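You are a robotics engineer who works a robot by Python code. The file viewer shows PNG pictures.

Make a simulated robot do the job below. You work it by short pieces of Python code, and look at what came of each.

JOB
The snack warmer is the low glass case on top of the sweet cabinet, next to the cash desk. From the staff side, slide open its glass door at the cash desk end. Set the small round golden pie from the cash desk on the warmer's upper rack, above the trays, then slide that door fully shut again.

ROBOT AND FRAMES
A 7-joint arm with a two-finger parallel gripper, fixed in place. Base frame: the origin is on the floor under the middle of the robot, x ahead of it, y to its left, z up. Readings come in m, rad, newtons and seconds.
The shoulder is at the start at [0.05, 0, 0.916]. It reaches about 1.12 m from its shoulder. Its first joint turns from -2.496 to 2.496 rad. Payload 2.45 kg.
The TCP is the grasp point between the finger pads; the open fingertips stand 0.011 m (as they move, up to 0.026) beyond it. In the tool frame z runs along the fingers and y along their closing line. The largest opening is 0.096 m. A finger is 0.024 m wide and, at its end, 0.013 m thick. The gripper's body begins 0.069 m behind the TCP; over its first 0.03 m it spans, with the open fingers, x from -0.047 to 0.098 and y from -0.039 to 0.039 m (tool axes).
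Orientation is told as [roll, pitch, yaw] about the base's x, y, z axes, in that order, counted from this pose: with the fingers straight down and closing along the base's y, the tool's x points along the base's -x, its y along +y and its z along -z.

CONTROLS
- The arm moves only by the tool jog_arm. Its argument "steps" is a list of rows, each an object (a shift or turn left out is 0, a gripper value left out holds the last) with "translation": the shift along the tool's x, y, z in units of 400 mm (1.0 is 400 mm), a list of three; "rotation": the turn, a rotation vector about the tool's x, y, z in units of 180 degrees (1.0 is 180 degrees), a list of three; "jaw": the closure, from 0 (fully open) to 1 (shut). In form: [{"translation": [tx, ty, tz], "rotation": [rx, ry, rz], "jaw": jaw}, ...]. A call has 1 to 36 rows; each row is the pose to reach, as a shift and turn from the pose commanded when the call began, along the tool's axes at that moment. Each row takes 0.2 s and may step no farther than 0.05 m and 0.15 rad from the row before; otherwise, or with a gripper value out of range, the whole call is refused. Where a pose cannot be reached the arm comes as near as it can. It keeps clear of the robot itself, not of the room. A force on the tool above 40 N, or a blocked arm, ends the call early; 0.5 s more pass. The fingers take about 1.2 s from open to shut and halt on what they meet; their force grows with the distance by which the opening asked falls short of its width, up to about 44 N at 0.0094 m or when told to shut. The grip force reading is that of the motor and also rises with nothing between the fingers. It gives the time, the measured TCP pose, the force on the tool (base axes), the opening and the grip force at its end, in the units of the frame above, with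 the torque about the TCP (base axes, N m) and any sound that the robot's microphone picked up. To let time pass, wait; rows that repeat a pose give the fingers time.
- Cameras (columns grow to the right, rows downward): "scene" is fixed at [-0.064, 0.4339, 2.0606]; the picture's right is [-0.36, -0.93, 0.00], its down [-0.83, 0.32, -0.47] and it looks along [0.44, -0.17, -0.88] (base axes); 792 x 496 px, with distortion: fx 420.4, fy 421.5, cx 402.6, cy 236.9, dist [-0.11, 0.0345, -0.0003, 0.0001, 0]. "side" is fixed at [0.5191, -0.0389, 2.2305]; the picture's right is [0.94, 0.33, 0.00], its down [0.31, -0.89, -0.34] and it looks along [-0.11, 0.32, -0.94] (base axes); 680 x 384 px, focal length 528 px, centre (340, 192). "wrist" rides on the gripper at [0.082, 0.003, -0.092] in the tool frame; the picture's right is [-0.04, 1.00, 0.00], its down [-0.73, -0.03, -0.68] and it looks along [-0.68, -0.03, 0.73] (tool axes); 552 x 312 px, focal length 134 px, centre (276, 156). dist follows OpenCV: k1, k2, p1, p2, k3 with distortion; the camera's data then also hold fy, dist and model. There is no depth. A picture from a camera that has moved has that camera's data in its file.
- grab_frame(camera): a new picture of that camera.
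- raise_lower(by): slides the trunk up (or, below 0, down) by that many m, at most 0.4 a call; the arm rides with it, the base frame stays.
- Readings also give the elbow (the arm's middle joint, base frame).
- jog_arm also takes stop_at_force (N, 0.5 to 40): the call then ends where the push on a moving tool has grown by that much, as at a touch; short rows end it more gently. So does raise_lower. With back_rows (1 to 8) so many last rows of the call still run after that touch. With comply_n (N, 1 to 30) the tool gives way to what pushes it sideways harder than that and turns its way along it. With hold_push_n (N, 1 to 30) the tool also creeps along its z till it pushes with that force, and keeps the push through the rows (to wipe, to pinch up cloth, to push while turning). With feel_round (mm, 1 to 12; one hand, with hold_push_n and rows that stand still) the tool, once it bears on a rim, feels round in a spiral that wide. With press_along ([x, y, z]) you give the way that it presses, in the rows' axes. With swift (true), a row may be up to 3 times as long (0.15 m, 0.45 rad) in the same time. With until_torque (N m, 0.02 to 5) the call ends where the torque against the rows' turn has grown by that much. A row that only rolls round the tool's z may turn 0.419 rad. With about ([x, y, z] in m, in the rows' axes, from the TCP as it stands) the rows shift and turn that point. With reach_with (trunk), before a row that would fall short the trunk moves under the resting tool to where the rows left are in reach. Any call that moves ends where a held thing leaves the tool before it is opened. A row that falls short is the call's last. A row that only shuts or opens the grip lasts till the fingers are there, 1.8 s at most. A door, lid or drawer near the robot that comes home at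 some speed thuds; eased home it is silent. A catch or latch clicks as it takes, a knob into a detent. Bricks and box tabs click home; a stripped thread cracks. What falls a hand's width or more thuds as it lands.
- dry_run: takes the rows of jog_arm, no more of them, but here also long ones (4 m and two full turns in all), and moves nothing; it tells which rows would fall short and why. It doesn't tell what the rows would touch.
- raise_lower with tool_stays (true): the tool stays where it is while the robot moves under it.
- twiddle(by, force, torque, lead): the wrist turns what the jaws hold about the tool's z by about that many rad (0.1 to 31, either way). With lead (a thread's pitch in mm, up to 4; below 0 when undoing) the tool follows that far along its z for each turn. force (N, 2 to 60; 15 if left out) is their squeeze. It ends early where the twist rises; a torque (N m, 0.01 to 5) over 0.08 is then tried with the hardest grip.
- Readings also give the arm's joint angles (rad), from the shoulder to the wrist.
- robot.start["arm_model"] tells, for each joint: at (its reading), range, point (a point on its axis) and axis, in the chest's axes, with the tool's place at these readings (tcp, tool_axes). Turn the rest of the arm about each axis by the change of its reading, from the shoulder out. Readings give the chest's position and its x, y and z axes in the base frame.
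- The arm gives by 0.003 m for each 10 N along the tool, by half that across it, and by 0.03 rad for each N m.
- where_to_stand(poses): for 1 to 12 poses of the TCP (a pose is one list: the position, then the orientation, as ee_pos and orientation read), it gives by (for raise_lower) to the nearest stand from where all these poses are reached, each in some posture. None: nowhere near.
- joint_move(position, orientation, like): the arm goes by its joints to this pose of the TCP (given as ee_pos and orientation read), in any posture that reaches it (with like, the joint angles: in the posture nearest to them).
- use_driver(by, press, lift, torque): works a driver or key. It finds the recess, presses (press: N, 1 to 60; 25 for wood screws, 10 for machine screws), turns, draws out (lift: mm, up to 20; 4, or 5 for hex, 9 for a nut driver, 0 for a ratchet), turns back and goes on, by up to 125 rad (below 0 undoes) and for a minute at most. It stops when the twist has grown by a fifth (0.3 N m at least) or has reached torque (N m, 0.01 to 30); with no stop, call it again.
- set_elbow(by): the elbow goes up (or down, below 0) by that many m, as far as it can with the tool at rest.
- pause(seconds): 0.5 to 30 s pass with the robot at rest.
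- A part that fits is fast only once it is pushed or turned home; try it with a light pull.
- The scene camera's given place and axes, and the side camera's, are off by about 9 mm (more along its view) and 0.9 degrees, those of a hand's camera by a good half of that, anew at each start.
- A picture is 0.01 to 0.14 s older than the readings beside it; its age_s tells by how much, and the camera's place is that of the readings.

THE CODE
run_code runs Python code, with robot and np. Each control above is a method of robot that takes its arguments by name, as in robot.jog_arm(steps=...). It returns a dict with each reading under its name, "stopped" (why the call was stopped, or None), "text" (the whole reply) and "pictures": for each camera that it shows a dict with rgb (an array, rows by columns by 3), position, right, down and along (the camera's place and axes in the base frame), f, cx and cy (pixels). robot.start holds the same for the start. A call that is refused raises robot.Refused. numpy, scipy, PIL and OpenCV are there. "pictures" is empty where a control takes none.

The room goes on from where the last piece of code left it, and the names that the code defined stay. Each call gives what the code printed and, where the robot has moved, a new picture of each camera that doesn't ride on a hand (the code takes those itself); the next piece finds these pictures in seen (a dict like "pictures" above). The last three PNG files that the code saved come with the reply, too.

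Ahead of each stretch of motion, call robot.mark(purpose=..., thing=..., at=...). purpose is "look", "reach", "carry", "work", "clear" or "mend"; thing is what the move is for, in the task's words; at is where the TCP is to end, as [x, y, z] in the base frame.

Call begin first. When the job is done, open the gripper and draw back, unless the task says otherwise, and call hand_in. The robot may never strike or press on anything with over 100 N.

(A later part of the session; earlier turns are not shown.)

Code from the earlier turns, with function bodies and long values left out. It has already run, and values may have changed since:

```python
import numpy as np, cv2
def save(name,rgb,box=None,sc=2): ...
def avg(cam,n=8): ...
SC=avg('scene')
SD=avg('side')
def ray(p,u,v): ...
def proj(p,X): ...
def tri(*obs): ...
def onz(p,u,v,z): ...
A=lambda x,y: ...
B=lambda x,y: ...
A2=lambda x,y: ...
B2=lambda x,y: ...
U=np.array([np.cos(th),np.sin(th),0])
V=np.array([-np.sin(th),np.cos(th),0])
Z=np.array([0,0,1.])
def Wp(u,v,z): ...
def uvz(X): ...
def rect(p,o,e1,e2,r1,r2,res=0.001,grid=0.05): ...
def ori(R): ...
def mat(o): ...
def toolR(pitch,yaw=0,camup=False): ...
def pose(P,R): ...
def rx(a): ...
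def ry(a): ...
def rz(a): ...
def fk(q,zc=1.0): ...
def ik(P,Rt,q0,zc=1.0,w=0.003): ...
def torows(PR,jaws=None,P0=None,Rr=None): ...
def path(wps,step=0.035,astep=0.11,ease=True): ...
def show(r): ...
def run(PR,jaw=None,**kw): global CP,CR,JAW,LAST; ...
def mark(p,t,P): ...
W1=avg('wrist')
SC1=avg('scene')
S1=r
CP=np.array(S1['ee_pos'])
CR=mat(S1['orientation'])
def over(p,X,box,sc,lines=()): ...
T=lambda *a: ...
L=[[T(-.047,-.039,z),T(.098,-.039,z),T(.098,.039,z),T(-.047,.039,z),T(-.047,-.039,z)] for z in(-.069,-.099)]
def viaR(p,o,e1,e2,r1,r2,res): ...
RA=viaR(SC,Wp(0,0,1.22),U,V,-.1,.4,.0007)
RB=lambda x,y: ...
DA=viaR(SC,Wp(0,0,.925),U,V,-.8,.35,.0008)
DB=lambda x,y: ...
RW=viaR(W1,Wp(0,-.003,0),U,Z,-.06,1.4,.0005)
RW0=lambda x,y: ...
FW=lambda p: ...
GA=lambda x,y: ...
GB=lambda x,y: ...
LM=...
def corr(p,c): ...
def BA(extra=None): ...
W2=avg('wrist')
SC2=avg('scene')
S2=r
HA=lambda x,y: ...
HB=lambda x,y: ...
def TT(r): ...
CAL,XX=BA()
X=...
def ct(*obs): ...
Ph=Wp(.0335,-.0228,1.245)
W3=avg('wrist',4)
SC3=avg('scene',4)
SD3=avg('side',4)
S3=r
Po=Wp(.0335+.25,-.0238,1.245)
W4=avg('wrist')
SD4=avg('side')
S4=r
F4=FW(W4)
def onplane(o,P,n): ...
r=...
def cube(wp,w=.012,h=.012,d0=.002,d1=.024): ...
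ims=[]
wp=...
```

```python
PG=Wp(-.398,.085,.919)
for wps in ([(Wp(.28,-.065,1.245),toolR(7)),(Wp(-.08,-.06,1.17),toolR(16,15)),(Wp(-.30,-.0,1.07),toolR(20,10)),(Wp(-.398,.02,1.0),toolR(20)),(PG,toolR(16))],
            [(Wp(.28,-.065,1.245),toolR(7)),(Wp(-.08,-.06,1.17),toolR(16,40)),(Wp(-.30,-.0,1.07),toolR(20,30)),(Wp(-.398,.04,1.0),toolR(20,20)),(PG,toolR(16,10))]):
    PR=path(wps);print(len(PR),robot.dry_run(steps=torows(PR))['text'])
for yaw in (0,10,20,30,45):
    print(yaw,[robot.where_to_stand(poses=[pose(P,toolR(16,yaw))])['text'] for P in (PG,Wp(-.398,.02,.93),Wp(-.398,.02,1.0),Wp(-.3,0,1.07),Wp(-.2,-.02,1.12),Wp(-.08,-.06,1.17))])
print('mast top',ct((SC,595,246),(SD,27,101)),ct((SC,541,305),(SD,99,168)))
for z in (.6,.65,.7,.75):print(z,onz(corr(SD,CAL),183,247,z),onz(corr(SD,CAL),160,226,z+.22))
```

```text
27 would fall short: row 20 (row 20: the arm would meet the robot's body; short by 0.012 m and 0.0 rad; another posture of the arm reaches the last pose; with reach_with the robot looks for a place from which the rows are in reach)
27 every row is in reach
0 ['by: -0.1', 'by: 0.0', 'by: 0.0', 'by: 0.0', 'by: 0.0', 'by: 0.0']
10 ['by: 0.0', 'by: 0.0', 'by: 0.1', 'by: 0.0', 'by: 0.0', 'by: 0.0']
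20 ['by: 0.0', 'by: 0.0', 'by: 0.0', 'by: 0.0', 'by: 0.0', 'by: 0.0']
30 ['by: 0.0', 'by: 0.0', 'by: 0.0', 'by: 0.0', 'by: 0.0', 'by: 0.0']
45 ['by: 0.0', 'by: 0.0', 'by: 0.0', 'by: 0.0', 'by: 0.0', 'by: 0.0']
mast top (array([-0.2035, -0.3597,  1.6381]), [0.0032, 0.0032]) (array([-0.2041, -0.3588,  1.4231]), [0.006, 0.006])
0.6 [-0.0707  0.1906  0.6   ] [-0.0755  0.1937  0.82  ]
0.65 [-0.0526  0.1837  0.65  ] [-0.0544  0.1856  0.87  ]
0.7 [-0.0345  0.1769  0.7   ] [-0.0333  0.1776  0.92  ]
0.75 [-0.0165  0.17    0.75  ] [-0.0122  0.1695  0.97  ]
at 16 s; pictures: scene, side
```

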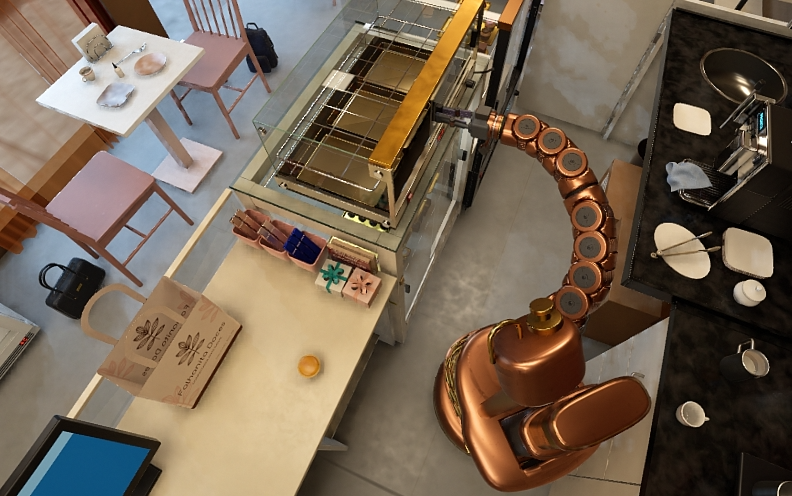

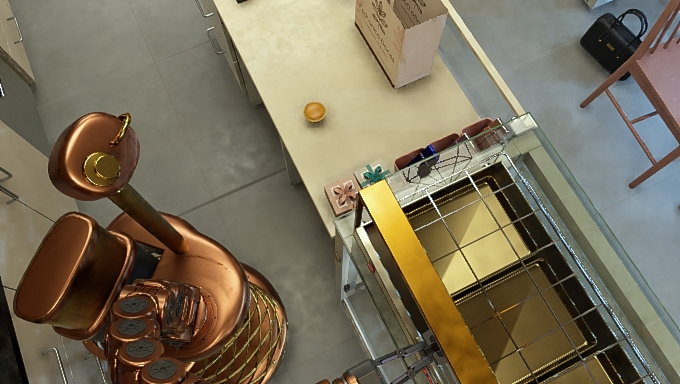

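```python
def dry(wps,**k):
    PR=path(wps,**k)
    if len(PR)>36:
        idx=np.unique(np.linspace(0,len(PR)-1,36).round().astype(int));PR=[PR[i] for i in idx]
    return len(PR),robot.dry_run(steps=torows(PR))['text']
for y1,y2 in ((20,10),(15,8),(12,5),(10,0)):
    wps=[(Wp(.275,-.07,1.245),toolR(7)),(Wp(-.08,-.085,1.16),toolR(18,38)),(Wp(-.29,-.03,1.06),toolR(24,30)),(Wp(-.385,.025,1.0),toolR(24,y1)),(PG,toolR(18,y2))]
    print(y1,y2,dry(wps))
    back=[(Wp(-.39,.07,.97),toolR(18,y2+5)),(Wp(-.29,-.02,1.07),toolR(18,30)),(Wp(-.08,-.09,1.19),toolR(18,35)),(Wp(.147,-.08,1.25),toolR(15,0)),(Wp(.147,.149,1.245),toolR(15,0))]
    print('   ',dry(wps+back))
```

```text
20 10 (27, 'every row is in reach')
    (36, 'every row is in reach')
15 8 (27, 'every row is in reach')
    (36, 'every row is in reach')
12 5 (27, 'every row is in reach')
    (36, 'every row is in reach')
10 0 (27, 'every row is in reach')
    (36, 'every row is in reach')
at 16 s; pictures: scene, side
```

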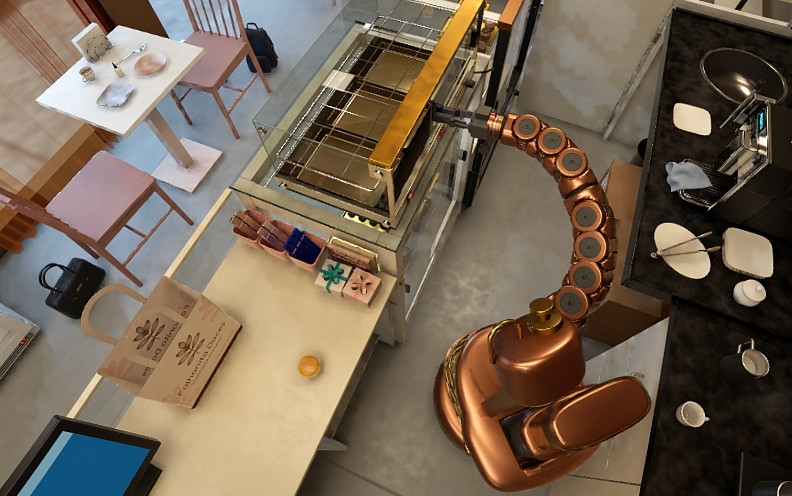

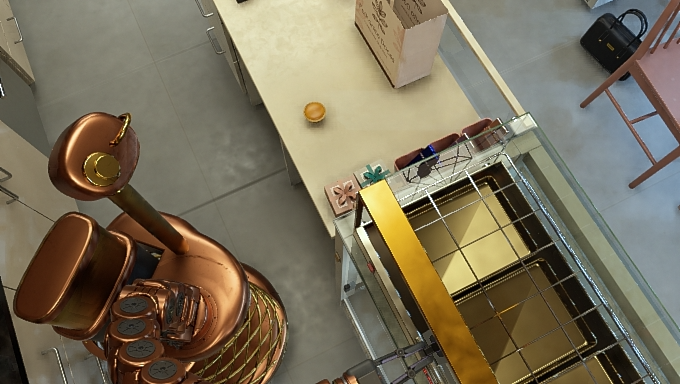

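```python
mark('clear',"handle of the warmer's glass door",Wp(.2835,-.05,1.245))
PR=[(CP,CR),(CP,CR),(Wp(.2835,-.034,1.245),CR),(Wp(.2835,-.05,1.245),CR)]
r=run(PR,jaw=[.68]*4)
mark('reach','small round golden pie',PG)
PR=path([(Wp(.22,-.075,1.24),toolR(8,4)),(Wp(-.08,-.085,1.16),toolR(18,38)),(Wp(-.29,-.03,1.06),toolR(22,30)),(Wp(-.385,.028,.995),toolR(22,12))])
t=robot.dry_run(steps=torows(PR))['text'];print(t)
if t.startswith('every'):
    r=run(PR,jaw=0.06)
W5=avg('wrist');SC5=avg('scene');SD5=avg('side');S5=r
save('a.png',W5['rgb'][::-1,::-1],None,3)
```

```text
stopped None | t 17.4 uvz [ 0.2846 -0.0491  1.2446] pitch 5.0 yaw -0.0 roll -0.2 F(uvz) [-0.2  0.1  0.1] grip 0.0308 0.0 q [-0.192, 0.009, 0.379, 0.305, 0.49, 0.298, -1.21] chest [-0.0005, 0.0002, 0.7806]
  > joints allow a turn about the tool's z of: [4.363, -2.094]
every row is in reach
stopped None | t 22.9 uvz [-0.3825  0.0277  0.995 ] pitch 22.0 yaw 12.2 roll 0.1 F(uvz) [-0.4 -0.4 -0.2] grip 0.0895 0.0 q [-1.532, 0.002, -0.066, 0.543, 1.344, -0.145, -0.972] chest [-0.0005, 0.0003, 0.7801]
  > joints allow a turn about the tool's z of: [4.538, 0.0]
at 23 s; pictures: scene, side, a.png
```

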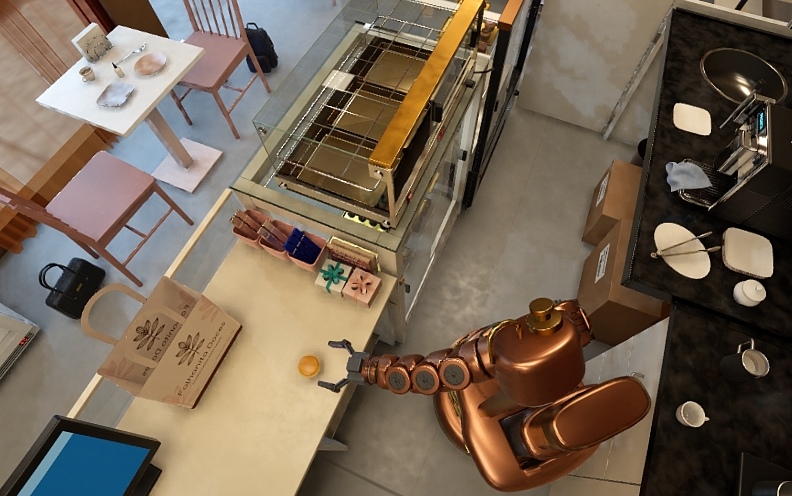

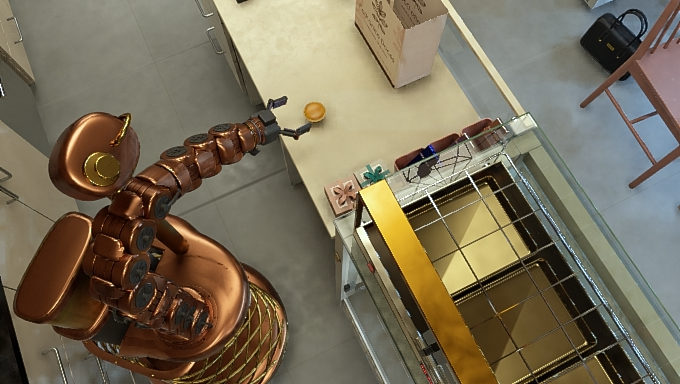

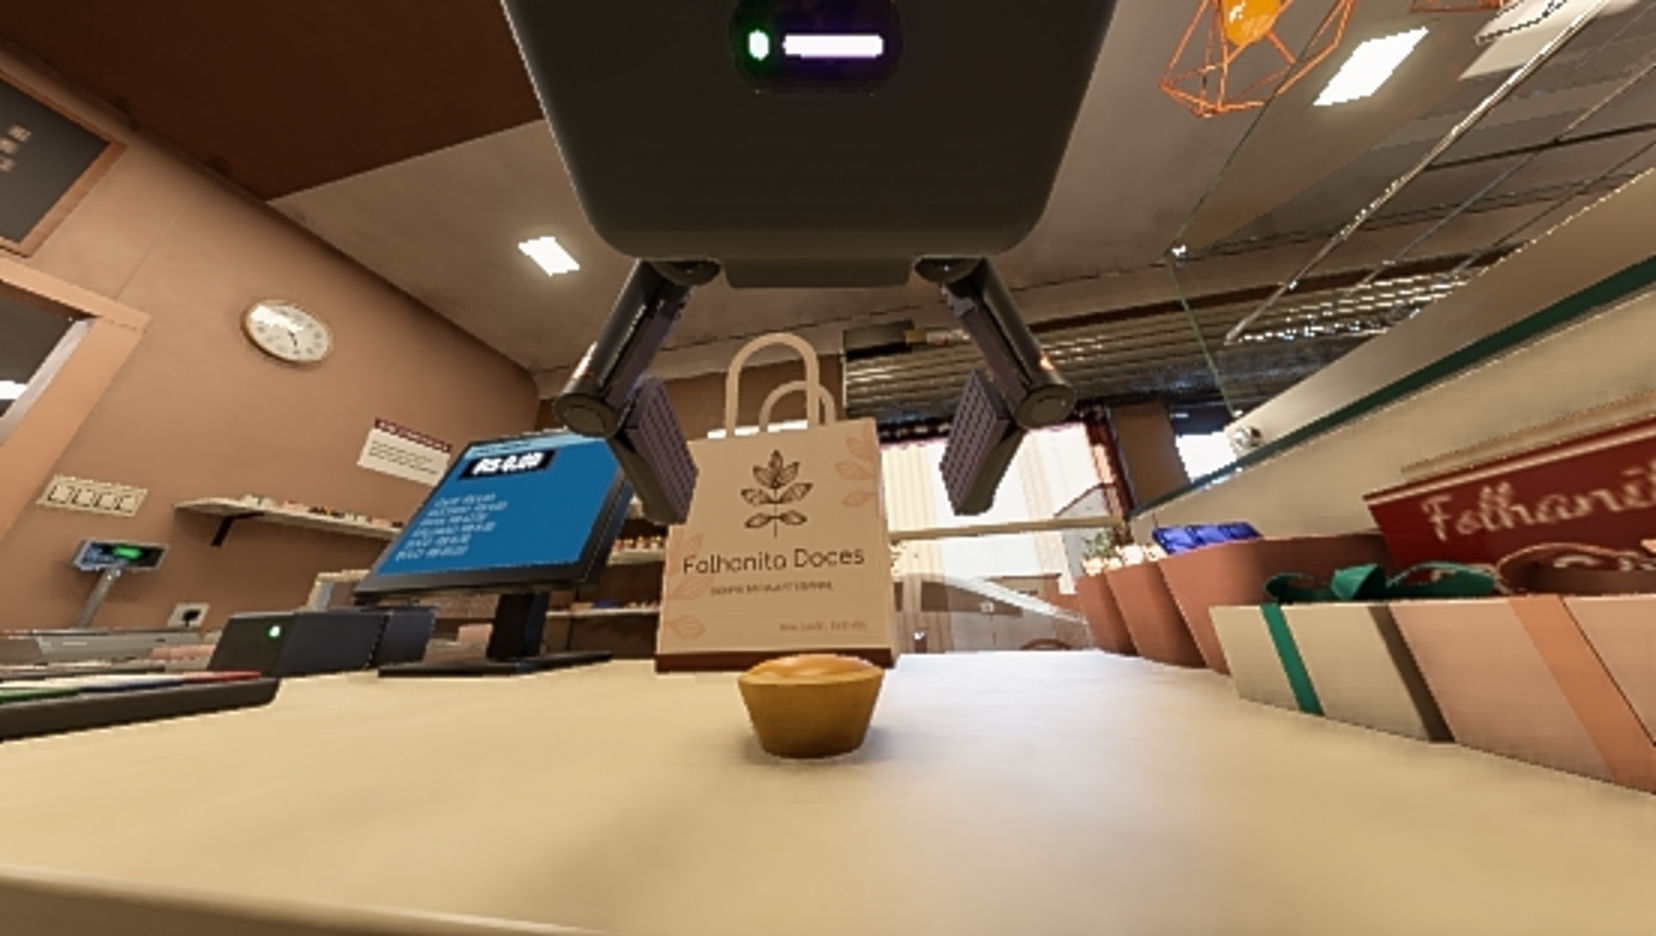

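```python
F5=FW(W5);T5=TT(S5)
LM['pie']=LM['pie'][:2]+[F5(811,676)];LM['bag1']=LM['bag1'][:3]+[F5(893,668)];LM['bag2']=LM['bag2'][:3]+[F5(655,672)];LM['glassc']=LM['glassc'][:2]+[F5(1166,252)]
LM.pop('basefar',None)
CAL,XX=BA()
def circ(C,r):return [C+r*(U*np.cos(a)+V*np.sin(a)) for a in np.linspace(0,2*np.pi,40)]
pc=XX['pie'];zd=(XX['bag1'][2]+XX['desk'][2])/2
print('edge',[uvz(onplane(o,Wp(0,0,zd),Z)) for o in (F5(100,878),F5(500,922),DA(500,487),DB(500,1101))])
print('base front',uvz(onplane(F5(812,758),Wp(0,0,zd),Z)),uvz(onplane(F5(761,748),Wp(0,0,zd),Z)),uvz(onplane(F5(863,745),Wp(0,0,zd),Z)))
L=[circ(pc,.031),circ(np.r_[pc[:2],zd],.021)]
X=[T5(s*.012,y,.007) for y in(.051,-.051) for s in (-1,1)]
save('a.png',over(corr(W5,CAL),X,(206,40,346,160),9,L)[::-1,::-1],None,1)
save('b.png',np.hstack([over(corr(SC5,CAL),X,(290,330,370,400),10,L),over(corr(SD5,CAL),X,(252,85,332,155),10,L)]),None,1)
```

```text
Traceback (most recent call last):
  File "code19", line 5, in <module>
    CAL,XX=BA()
           ~~^^
  File "code10", line 35, in BA
    s=least_squares(f,np.r_[np.zeros(19),X0.ravel()],loss='soft_l1',x_scale=.005);print('cost',s.cost,s.x[:18].reshape(3,6),s.x[18])
  File "code10", line 32, in f
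    r.append([(X['bag1'][2]-X['desk'][2])/.002,(X['bag2'][2]-X['desk'][2])/.002,(X['gold1'][2]-X['gold2'][2])/.001,(X['basec'][2]-X['basefar'][2])/.001])
                                                                                                                                  ~^^^^^^^^^^^
KeyError: 'basefar'
at 23 s; pictures: none, as the robot has not moved
```

```python
LM['basefar']=[A(1020,262),RW(1365,600)]
CAL,XX=BA()
def circ(C,r):return [C+r*(U*np.cos(a)+V*np.sin(a)) for a in np.linspace(0,2*np.pi,40)]
pc=XX['pie'];zd=(XX['bag1'][2]+XX['desk'][2])/2
print('edge',[uvz(onplane(o,Wp(0,0,zd),Z)) for o in (F5(100,878),F5(500,922),DA(500,487),DB(500,1101))])
print('base front',uvz(onplane(F5(812,758),Wp(0,0,zd),Z)),uvz(onplane(F5(761,748),Wp(0,0,zd),Z)),uvz(onplane(F5(863,745),Wp(0,0,zd),Z)))
L=[circ(pc,.031),circ(np.r_[pc[:2],zd],.021)]
X=[T5(s*.012,y,.007) for y in(.051,-.051) for s in (-1,1)]
save('a.png',over(corr(W5,CAL),X,(206,40,346,160),9,L)[::-1,::-1],None,1)
save('b.png',np.hstack([over(corr(SC5,CAL),X,(290,330,370,400),10,L),over(corr(SD5,CAL),X,(252,85,332,155),10,L)]),None,1)
```

```text
cost 38.310144799035626 [[ 0.0005  0.0001 -0.0155 -0.0062 -0.0146  0.0177]
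 [-0.0033 -0.0011  0.0099  0.0037  0.0081  0.0003]
 [-0.0033  0.0003 -0.0099  0.0027  0.0021 -0.0025]] -1.366517590757676e-20
gold1 [-0.0027  0.0071  1.3626] [0.3, 0.3, 0.9, 0.4]
gold2 [-0.0034  0.0572  1.3623] [0.4, 0.2]
glassc [-0.0025  0.3594  1.3595] [1.1, 0.5, 0.6]
cab [-0.0565 -0.0186  1.0717] [0.1, 0.8, 0.3]
sw [0.0864 0.0016 1.1168] [0.1, 0.3, 0.2]
disp [0.3244 0.0009 1.1172] [0.7, 0.2, 0.4, 1.9]
x11 [0.0776 0.1586 1.2174] [0.5, 0.4]
x21 [0.1472 0.1578 1.217 ] [0.1, 0.1]
x31 [0.2174 0.1571 1.2169] [0.4, 0.2]
x41 [0.2874 0.1568 1.217 ] [0.3, 0.2]
x22 [0.1482 0.2528 1.2171] [0.0, 0.0]
x42 [0.2879 0.2517 1.2171] [0.1, 0.1]
x62 [0.428  0.2508 1.217 ] [0.2, 0.1]
pie [-0.4019  0.0945  0.9275] [0.3, 0.4, 0.2]
desk [-0.064  -0.0197  0.9018] [0.4, 0.3]
bag1 [-0.3785  0.3342  0.9025] [0.3, 0.1, 0.7, 0.8]
bag2 [-0.6328  0.3365  0.9018] [0.2, 0.6, 0.8, 0.6]
htop [0.0331 0.0011 1.2755] [0.1, 0.1]
basec [-0.0016  0.0063  1.0896] [0.1, 1.2, 0.5]
knob [ 0.5625 -0.0225  1.1159] [0.1, 0.0]
hbf [ 0.0342 -0.0048  1.215 ] [0.4, 0.4, 1.3, 0.3]
htf [ 0.0337 -0.0049  1.2726] [0.1, 0.4, 0.7, 1.0]
doortop [0.3324 0.0075 1.3427] [0.2, 0.3]
bagtop [-0.5729  0.2875  1.1694] [0.2, 0.3]
cool [-1.3347  1.7122  1.92  ] [0.0, 0.0]
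basefar [0.6761 0.0152 1.0891] [2.4, 1.5]
edge [array([-0.5395, -0.0127,  0.9021]), array([-0.434 , -0.0121,  0.9021]), array([-0.4185, -0.0168,  0.9021]), array([-0.4127, -0.0171,  0.9021])]
base front [-0.3986  0.0793  0.9021] [-0.4224  0.0898  0.9021] [-0.3815  0.0966  0.9021]
at 23 s; pictures: a.png, b.png
```

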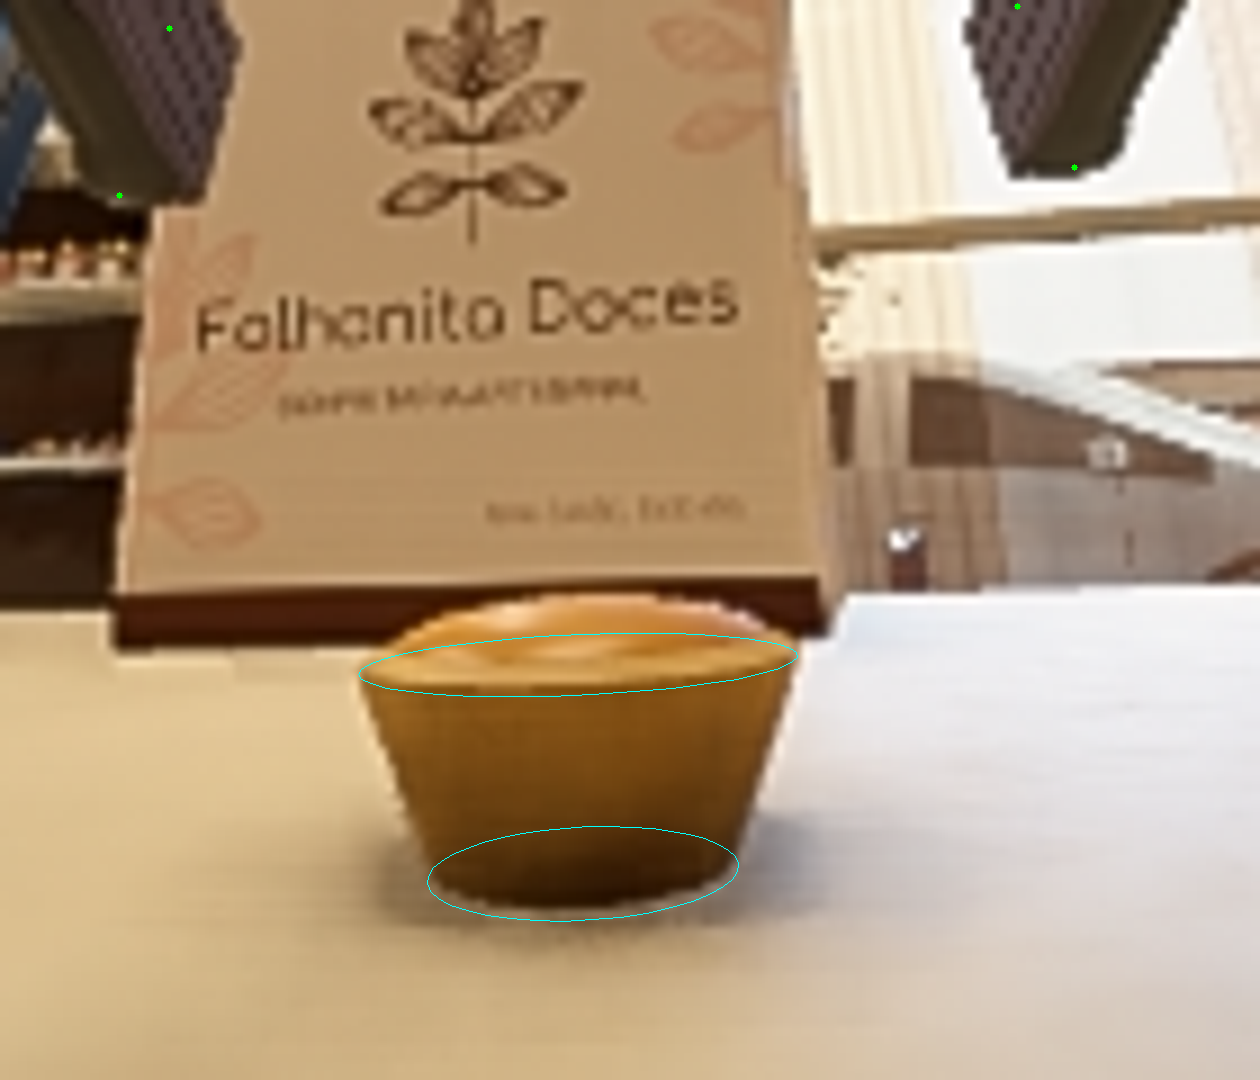

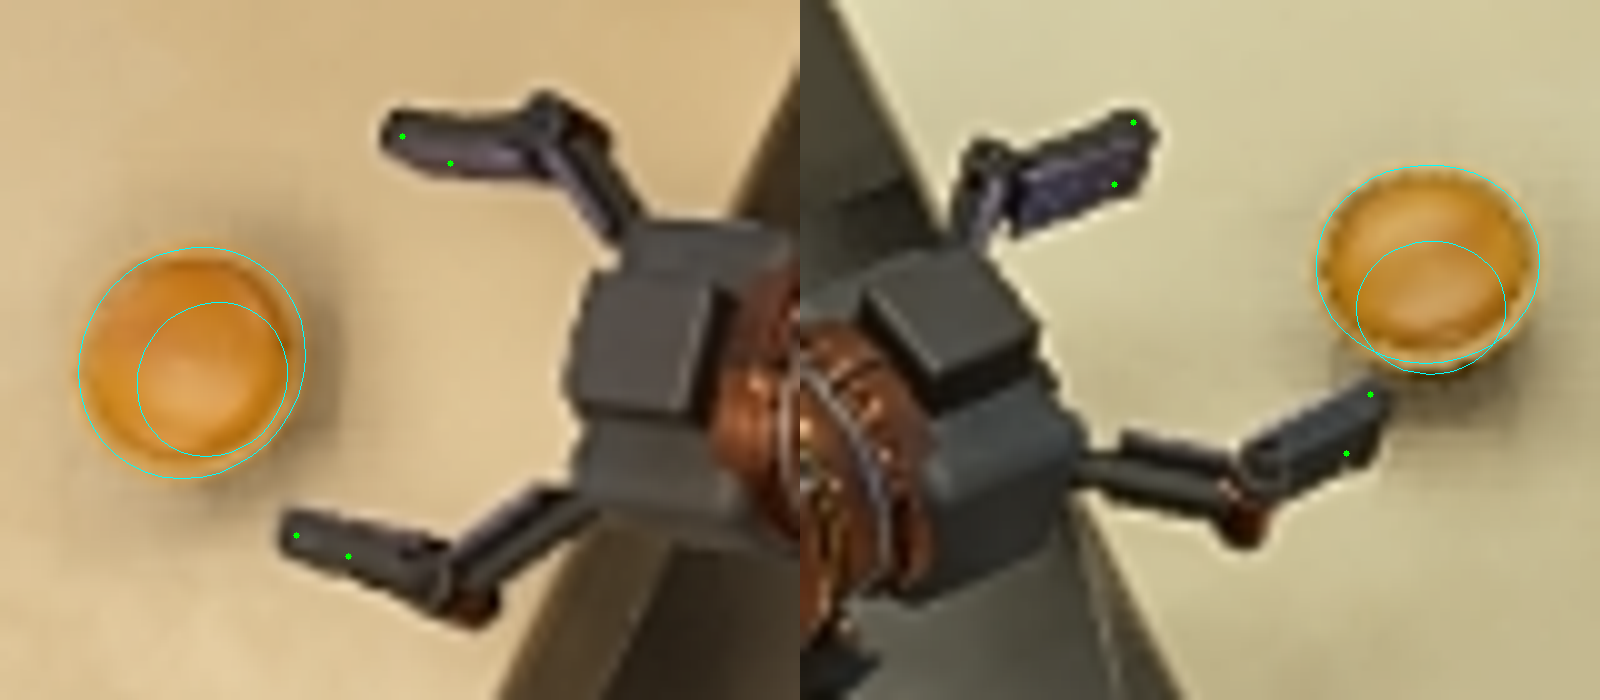

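```python
PG=Wp(-.4038,.0887,.9255);RGp=toolR(17,3)
mark('reach','small round golden pie',PG)
PR=path([(Wp(-.403,.075,.942),RGp)],step=0.022,astep=0.06)
t=robot.dry_run(steps=torows(PR+[(PG,RGp)]))['text'];print(t)
if t.startswith('every'):
    r=run(PR)
    r=run(path([(PG,RGp)],step=0.007,ease=False),stop_at_force=3)
W6=avg('wrist');SC6=avg('scene');SD6=avg('side');S6=r;T6=TT(r)
X=[T6(s*.012,y,.007) for y in(.051,-.051) for s in (-1,1)]+[T6(0,0,0)]
save('a.png',W6['rgb'][::-1,::-1],None,2)
save('b.png',np.hstack([over(corr(SC6,CAL),X,(290,330,370,400),10,L),over(corr(SD6,CAL),X,(252,85,332,155),10,L)]),None,1)
```

```text
every row is in reach
stopped None | t 24.4 uvz [-0.4009  0.076   0.9418] pitch 17.3 yaw 2.9 roll -0.0 F(uvz) [ 0.7 -0.1  0.2] grip 0.0895 0.0 q [-1.604, 0.086, -0.035, 0.524, 1.22, -0.255, -0.74] chest [-0.0005, 0.0004, 0.7801]
  > joints allow a turn about the tool's z of: [4.363, 0.0]
stopped None | t 25.6 uvz [-0.4028  0.088   0.9242] pitch 17.2 yaw 3.1 roll 0.0 F(uvz) [-0.6  0.4  0.3] grip 0.0895 0.1 q [-1.583, 0.101, -0.033, 0.522, 1.161, -0.257, -0.679] chest [-0.0005, 0.0004, 0.7801]
  > joints allow a turn about the tool's z of: [4.189, 0.0]
at 26 s; pictures: scene, side, a.png, b.png
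```

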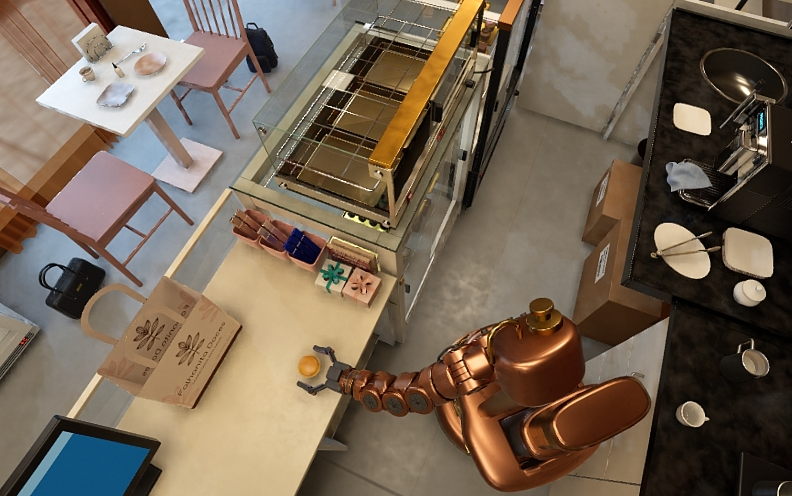

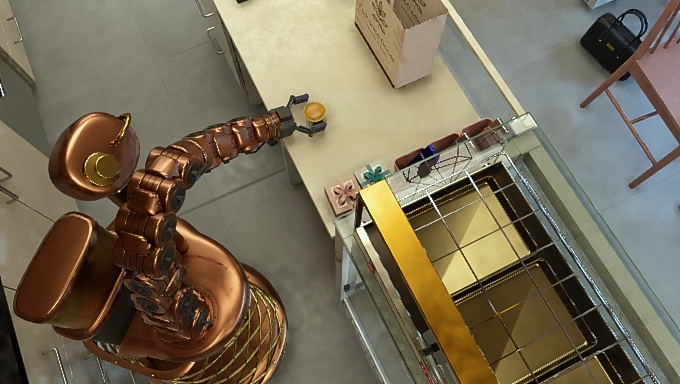

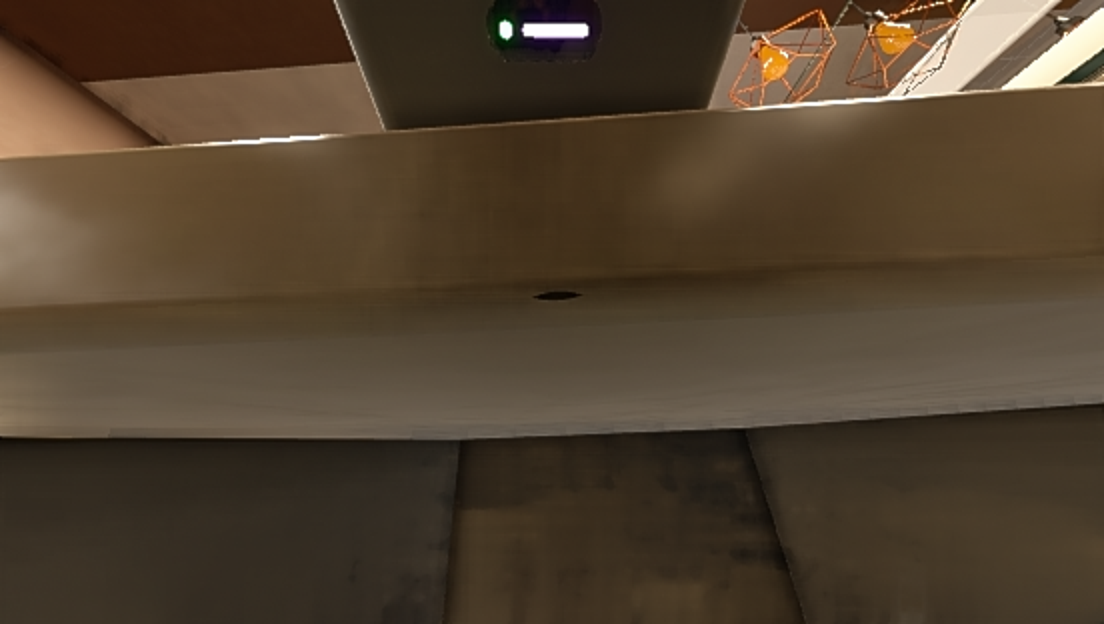

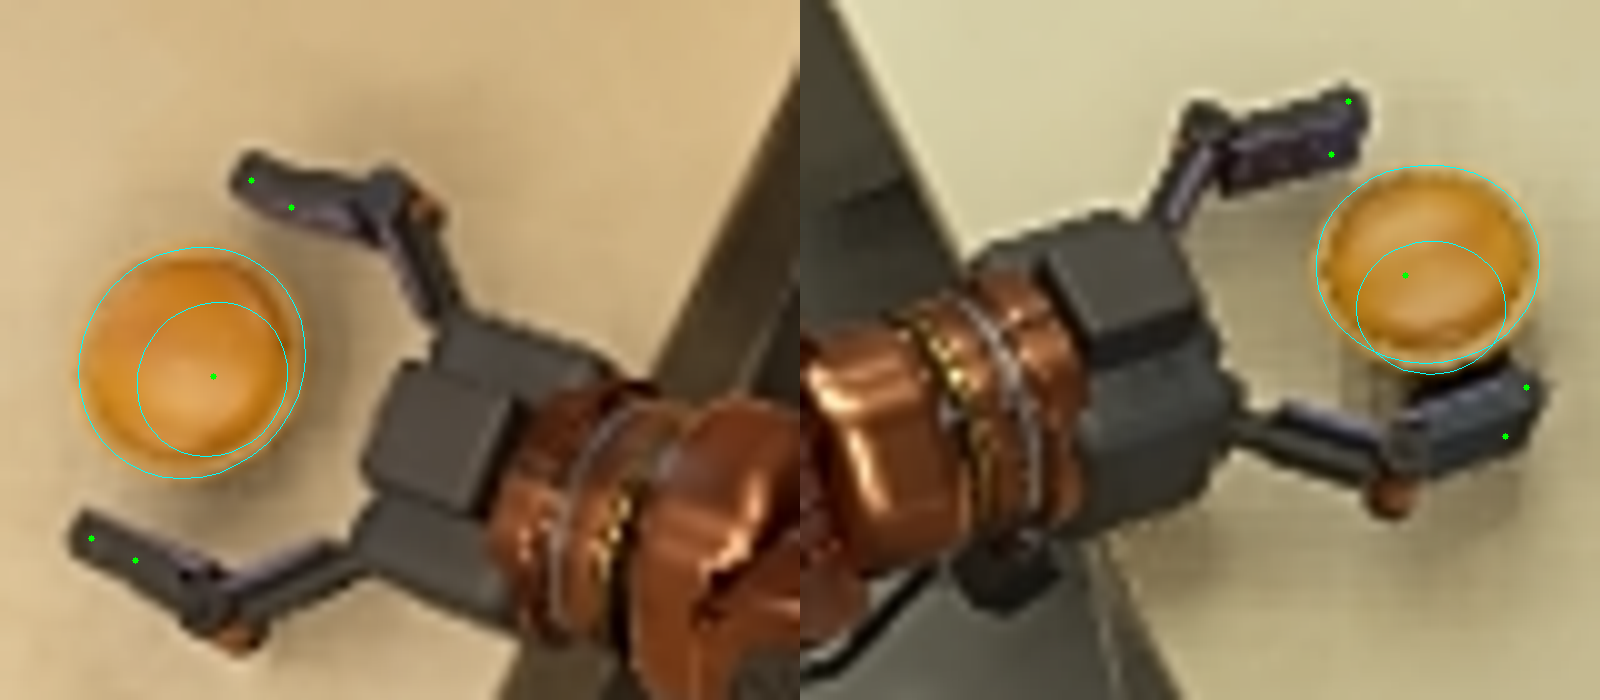

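```python
r=run([(CP,CR)]*3,jaw=[.2,.32,.39])
SC7=avg('scene',4);SD7=avg('side',4);S7=r;T7=TT(r)
save('b.png',np.hstack([over(corr(SC7,CAL),[T7(0,0,0)],(290,330,370,400),10,L[:1]),over(corr(SD7,CAL),[T7(0,0,0)],(252,85,332,155),10,L[:1])]),None,1)
```

```text
stopped None | t 27.4 uvz [-0.4029  0.0884  0.9238] pitch 17.2 yaw 3.0 roll 0.0 F(uvz) [ 0.7 -1.3  0.4] grip 0.0597 3.2 q [-1.583, 0.101, -0.033, 0.522, 1.161, -0.257, -0.679] chest [-0.0006, 0.0004, 0.7801]
  > mean force: [0.07, -0.22, 0.06]
  > joints allow a turn about the tool's z of: [4.189, 0.0]
at 27 s; pictures: scene, side, b.png
```

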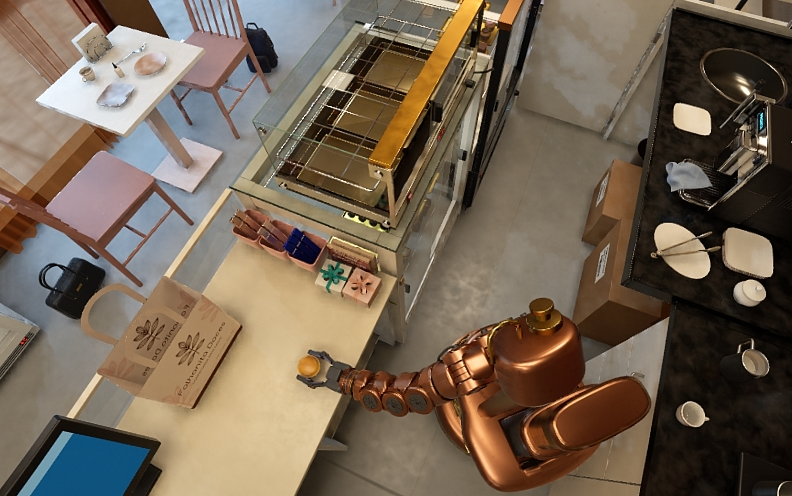

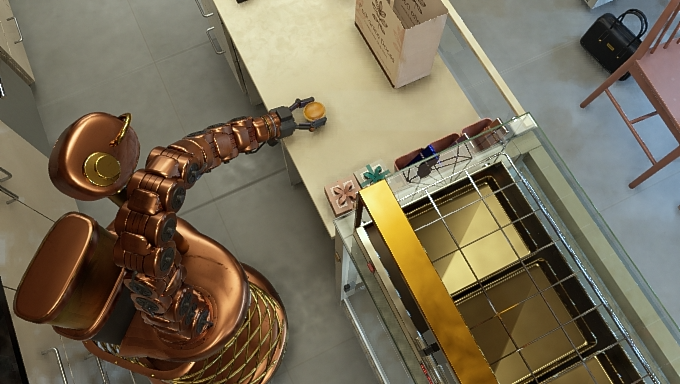

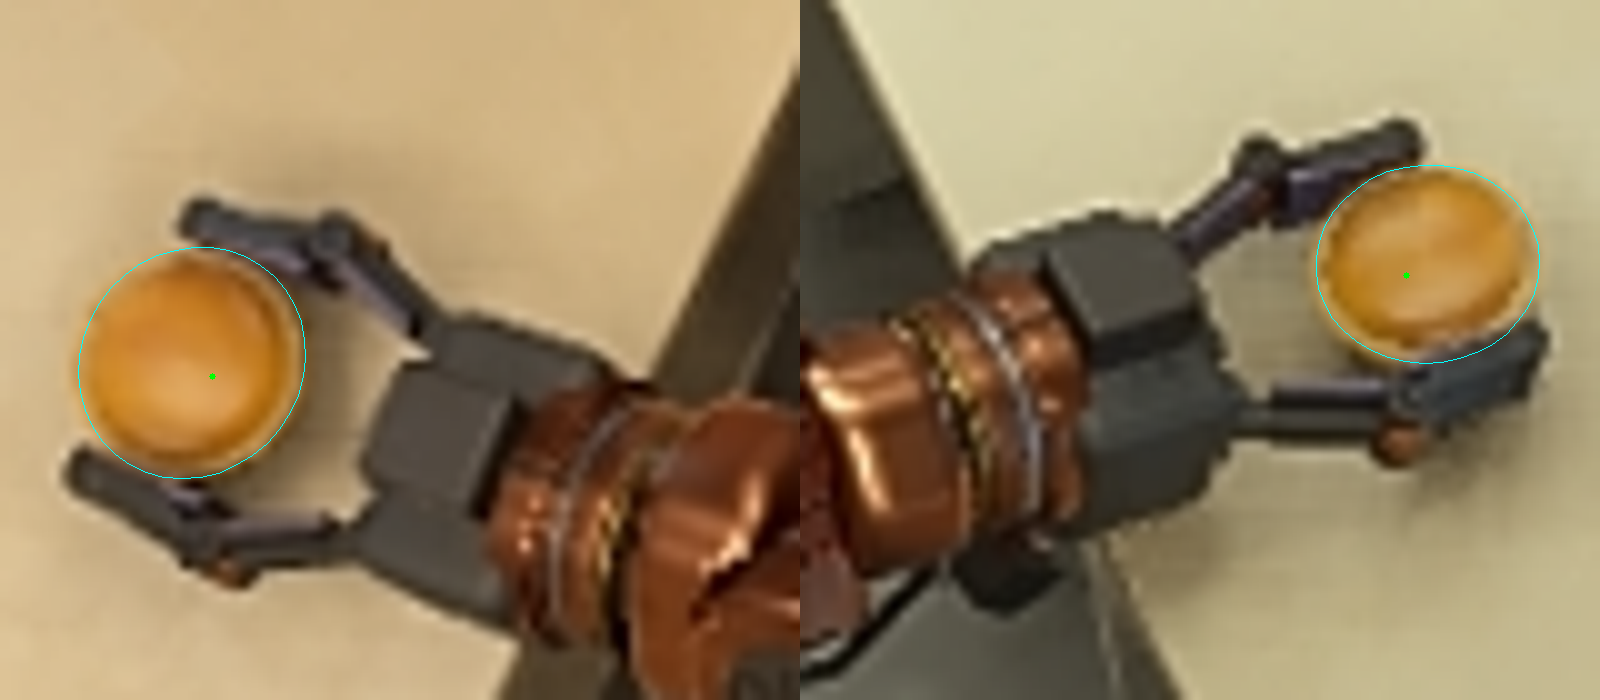

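```python
r=run([(CP,CR)],jaw=[.425])
PF=Wp(.147,-.055,1.252);RP=toolR(16,0)
mark('carry','small round golden pie',Wp(.147,.151,1.24))
PR=path([(Wp(-.401,.072,.955),toolR(17,5)),(Wp(-.375,.035,1.0),toolR(17,14)),(Wp(-.29,-.025,1.07),toolR(17,30)),(Wp(-.08,-.085,1.19),toolR(17,35)),(Wp(.10,-.085,1.248),toolR(16,7)),(PF,RP)],step=0.03,astep=0.09)
t=robot.dry_run(steps=torows(PR))['text'];print(len(PR),t)
if t.startswith('every') and r['grasp_force']>7:
    r=run(PR)
W8=avg('wrist');SC8=avg('scene');SD8=avg('side');S8=r;T8=TT(r)
save('a.png',W8['rgb'][::-1,::-1],None,3)
```

```text
stopped None | t 28.0 uvz [-0.403   0.0882  0.9238] pitch 17.2 yaw 2.9 roll -0.0 F(uvz) [-0.1 -0.8  1.2] grip 0.0566 4.3 q [-1.583, 0.101, -0.033, 0.522, 1.161, -0.257, -0.679] chest [-0.0006, 0.0003, 0.7801]
  > mean force: [-0.59, -0.16, 0.6]
  > joints allow a turn about the tool's z of: [4.189, 0.0]
25 every row is in reach
at 28 s; pictures: scene, side, a.png
```

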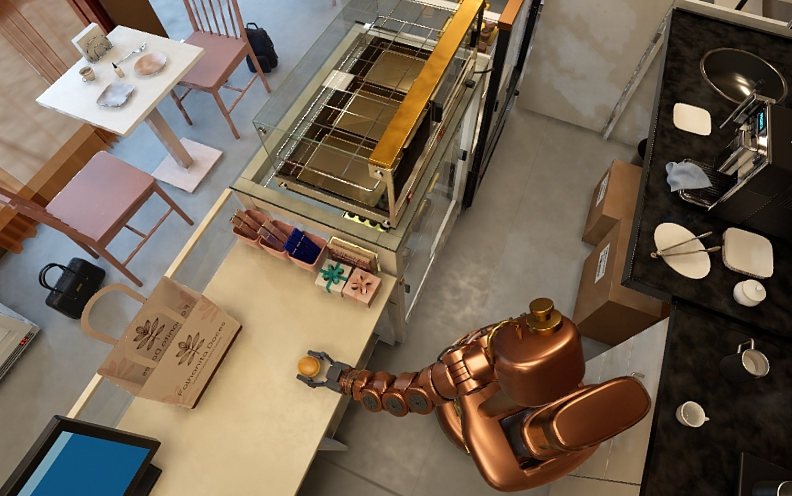

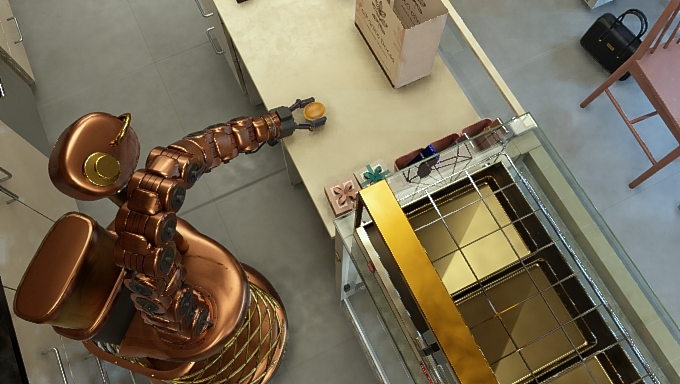

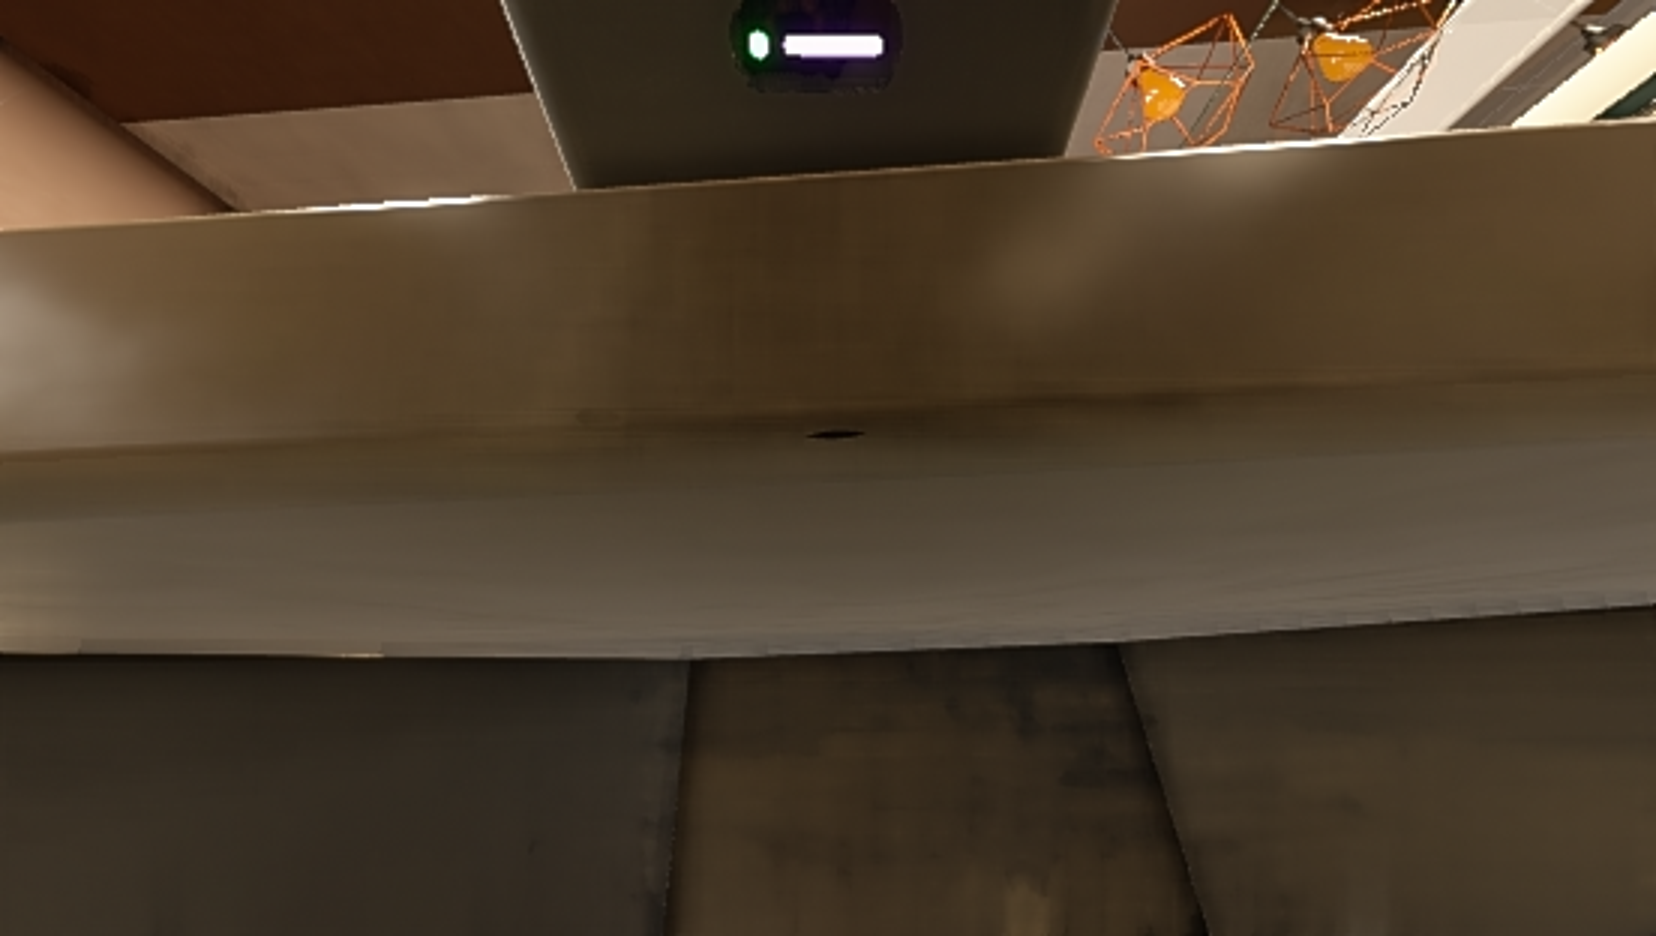

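```python
save('b.png',np.vstack([np.hstack([over(corr(a,CAL),[T8(0,0,0)],(292,343,342,393),14,L[:1]),over(corr(b,CAL),[T8(0,0,0)],(282,90,332,140),14,L[:1])]) for a,b in ((SC7,SD7),(SC8,SD8))]),None,1)
print(S6['moment'],S7['moment'],S8['moment'])
```

```text
[-0.05, 0.01, 0.01] [0.05, 0.04, 0.0] [-0.01, 0.0, 0.02]
at 28 s; pictures: b.png
```

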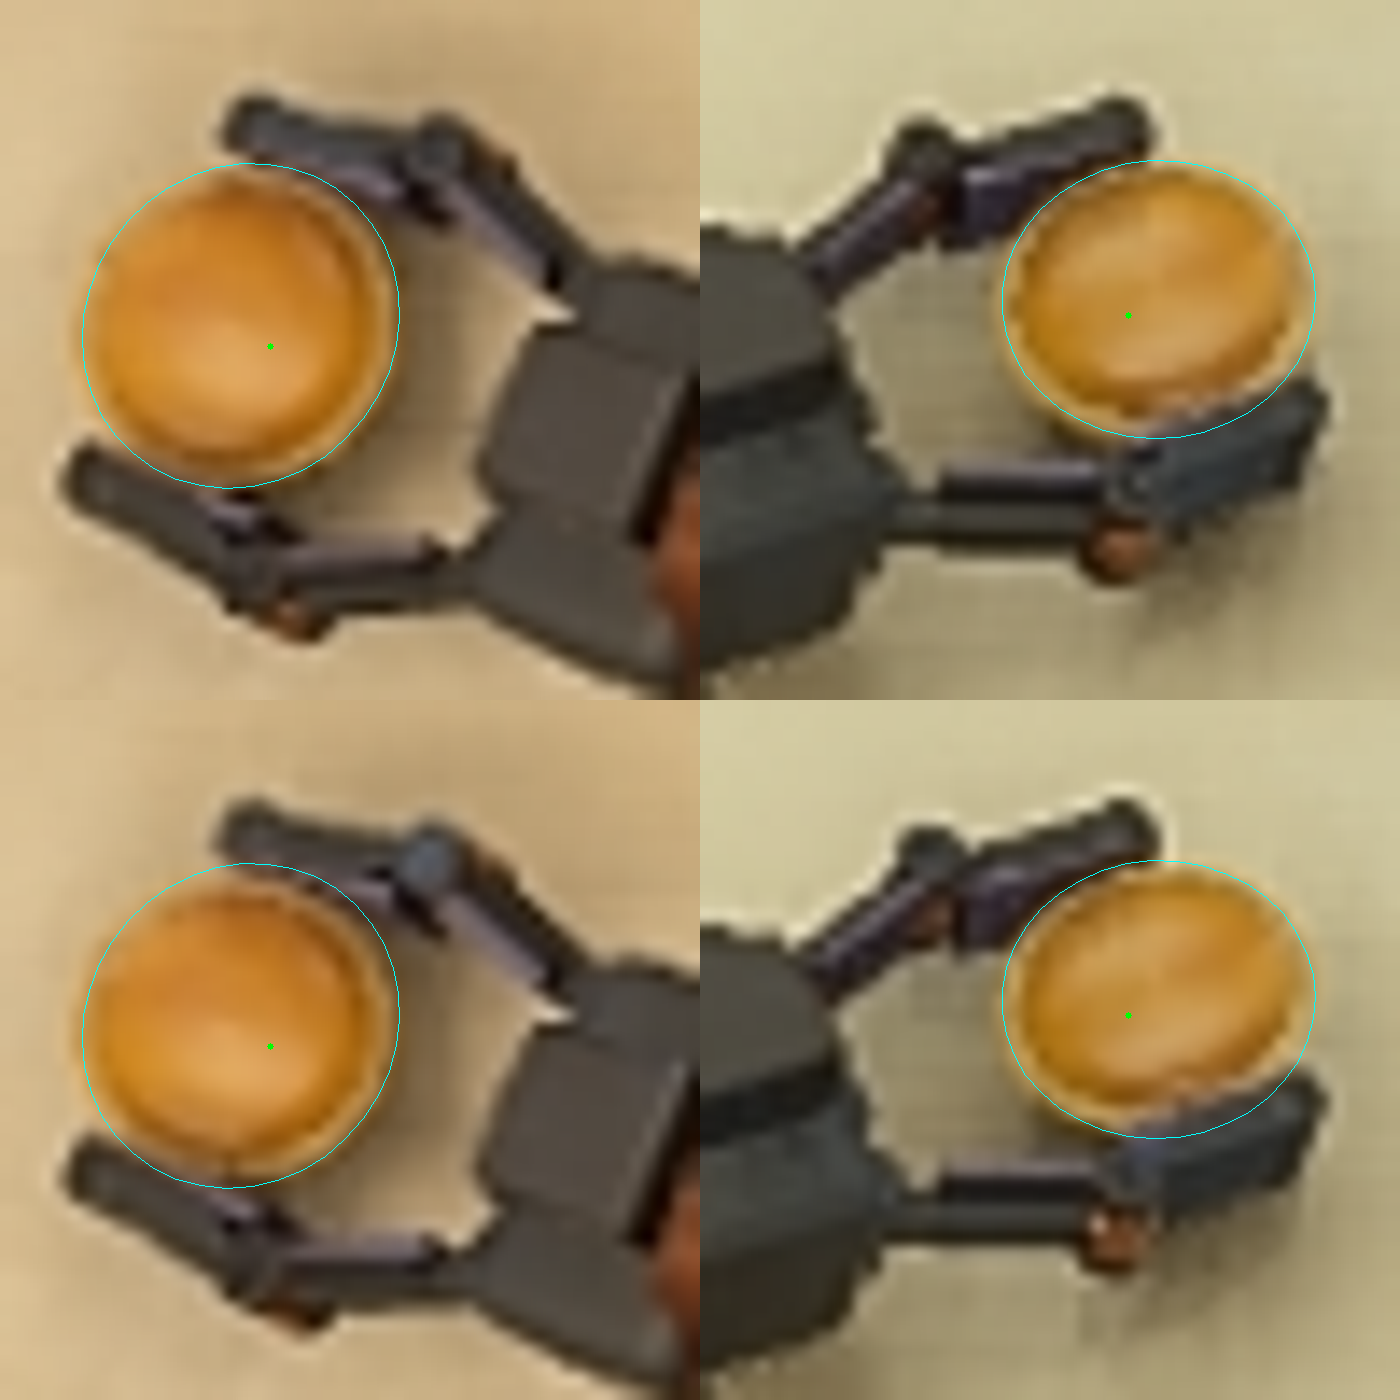

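```python
mark('carry','small round golden pie',Wp(.147,.151,1.24))
r=run(path([(Wp(-.402,.078,.945),toolR(17,4)),(Wp(-.394,.058,.975),toolR(17,8))],step=0.016))
W8=avg('wrist');SC8=avg('scene');SD8=avg('side');S8=r;T8=TT(r)
R7=mat(S7['orientation']);P7=np.array(S7['ee_pos'])
Lt=[[R7.T@(x-P7) for x in c] for c in L]
LL=lambda T:[[T(*x) for x in c] for c in Lt]
save('a.png',over(corr(W8,CAL),[],(186,90,366,230),7,LL(T8))[::-1,::-1],None,1)
save('b.png',np.hstack([over(corr(SC8,CAL),[],(290,330,370,400),10,LL(T8)[:1]),over(corr(SD8,CAL),[],(252,85,332,155),10,LL(T8)[:1])]),None,1)
```

```text
stopped None | t 29.5 uvz [-0.3893  0.0571  0.9736] pitch 17.1 yaw 7.9 roll 0.1 F(uvz) [ 0.3  0.3 -1.6] grip 0.0559 1.6 q [-1.562, 0.044, -0.054, 0.541, 1.145, -0.211, -0.721] chest [-0.0005, 0.0004, 0.7801]
  > joints allow a turn about the tool's z of: [4.363, 0.0]
at 29 s; pictures: scene, side, a.png, b.png
```

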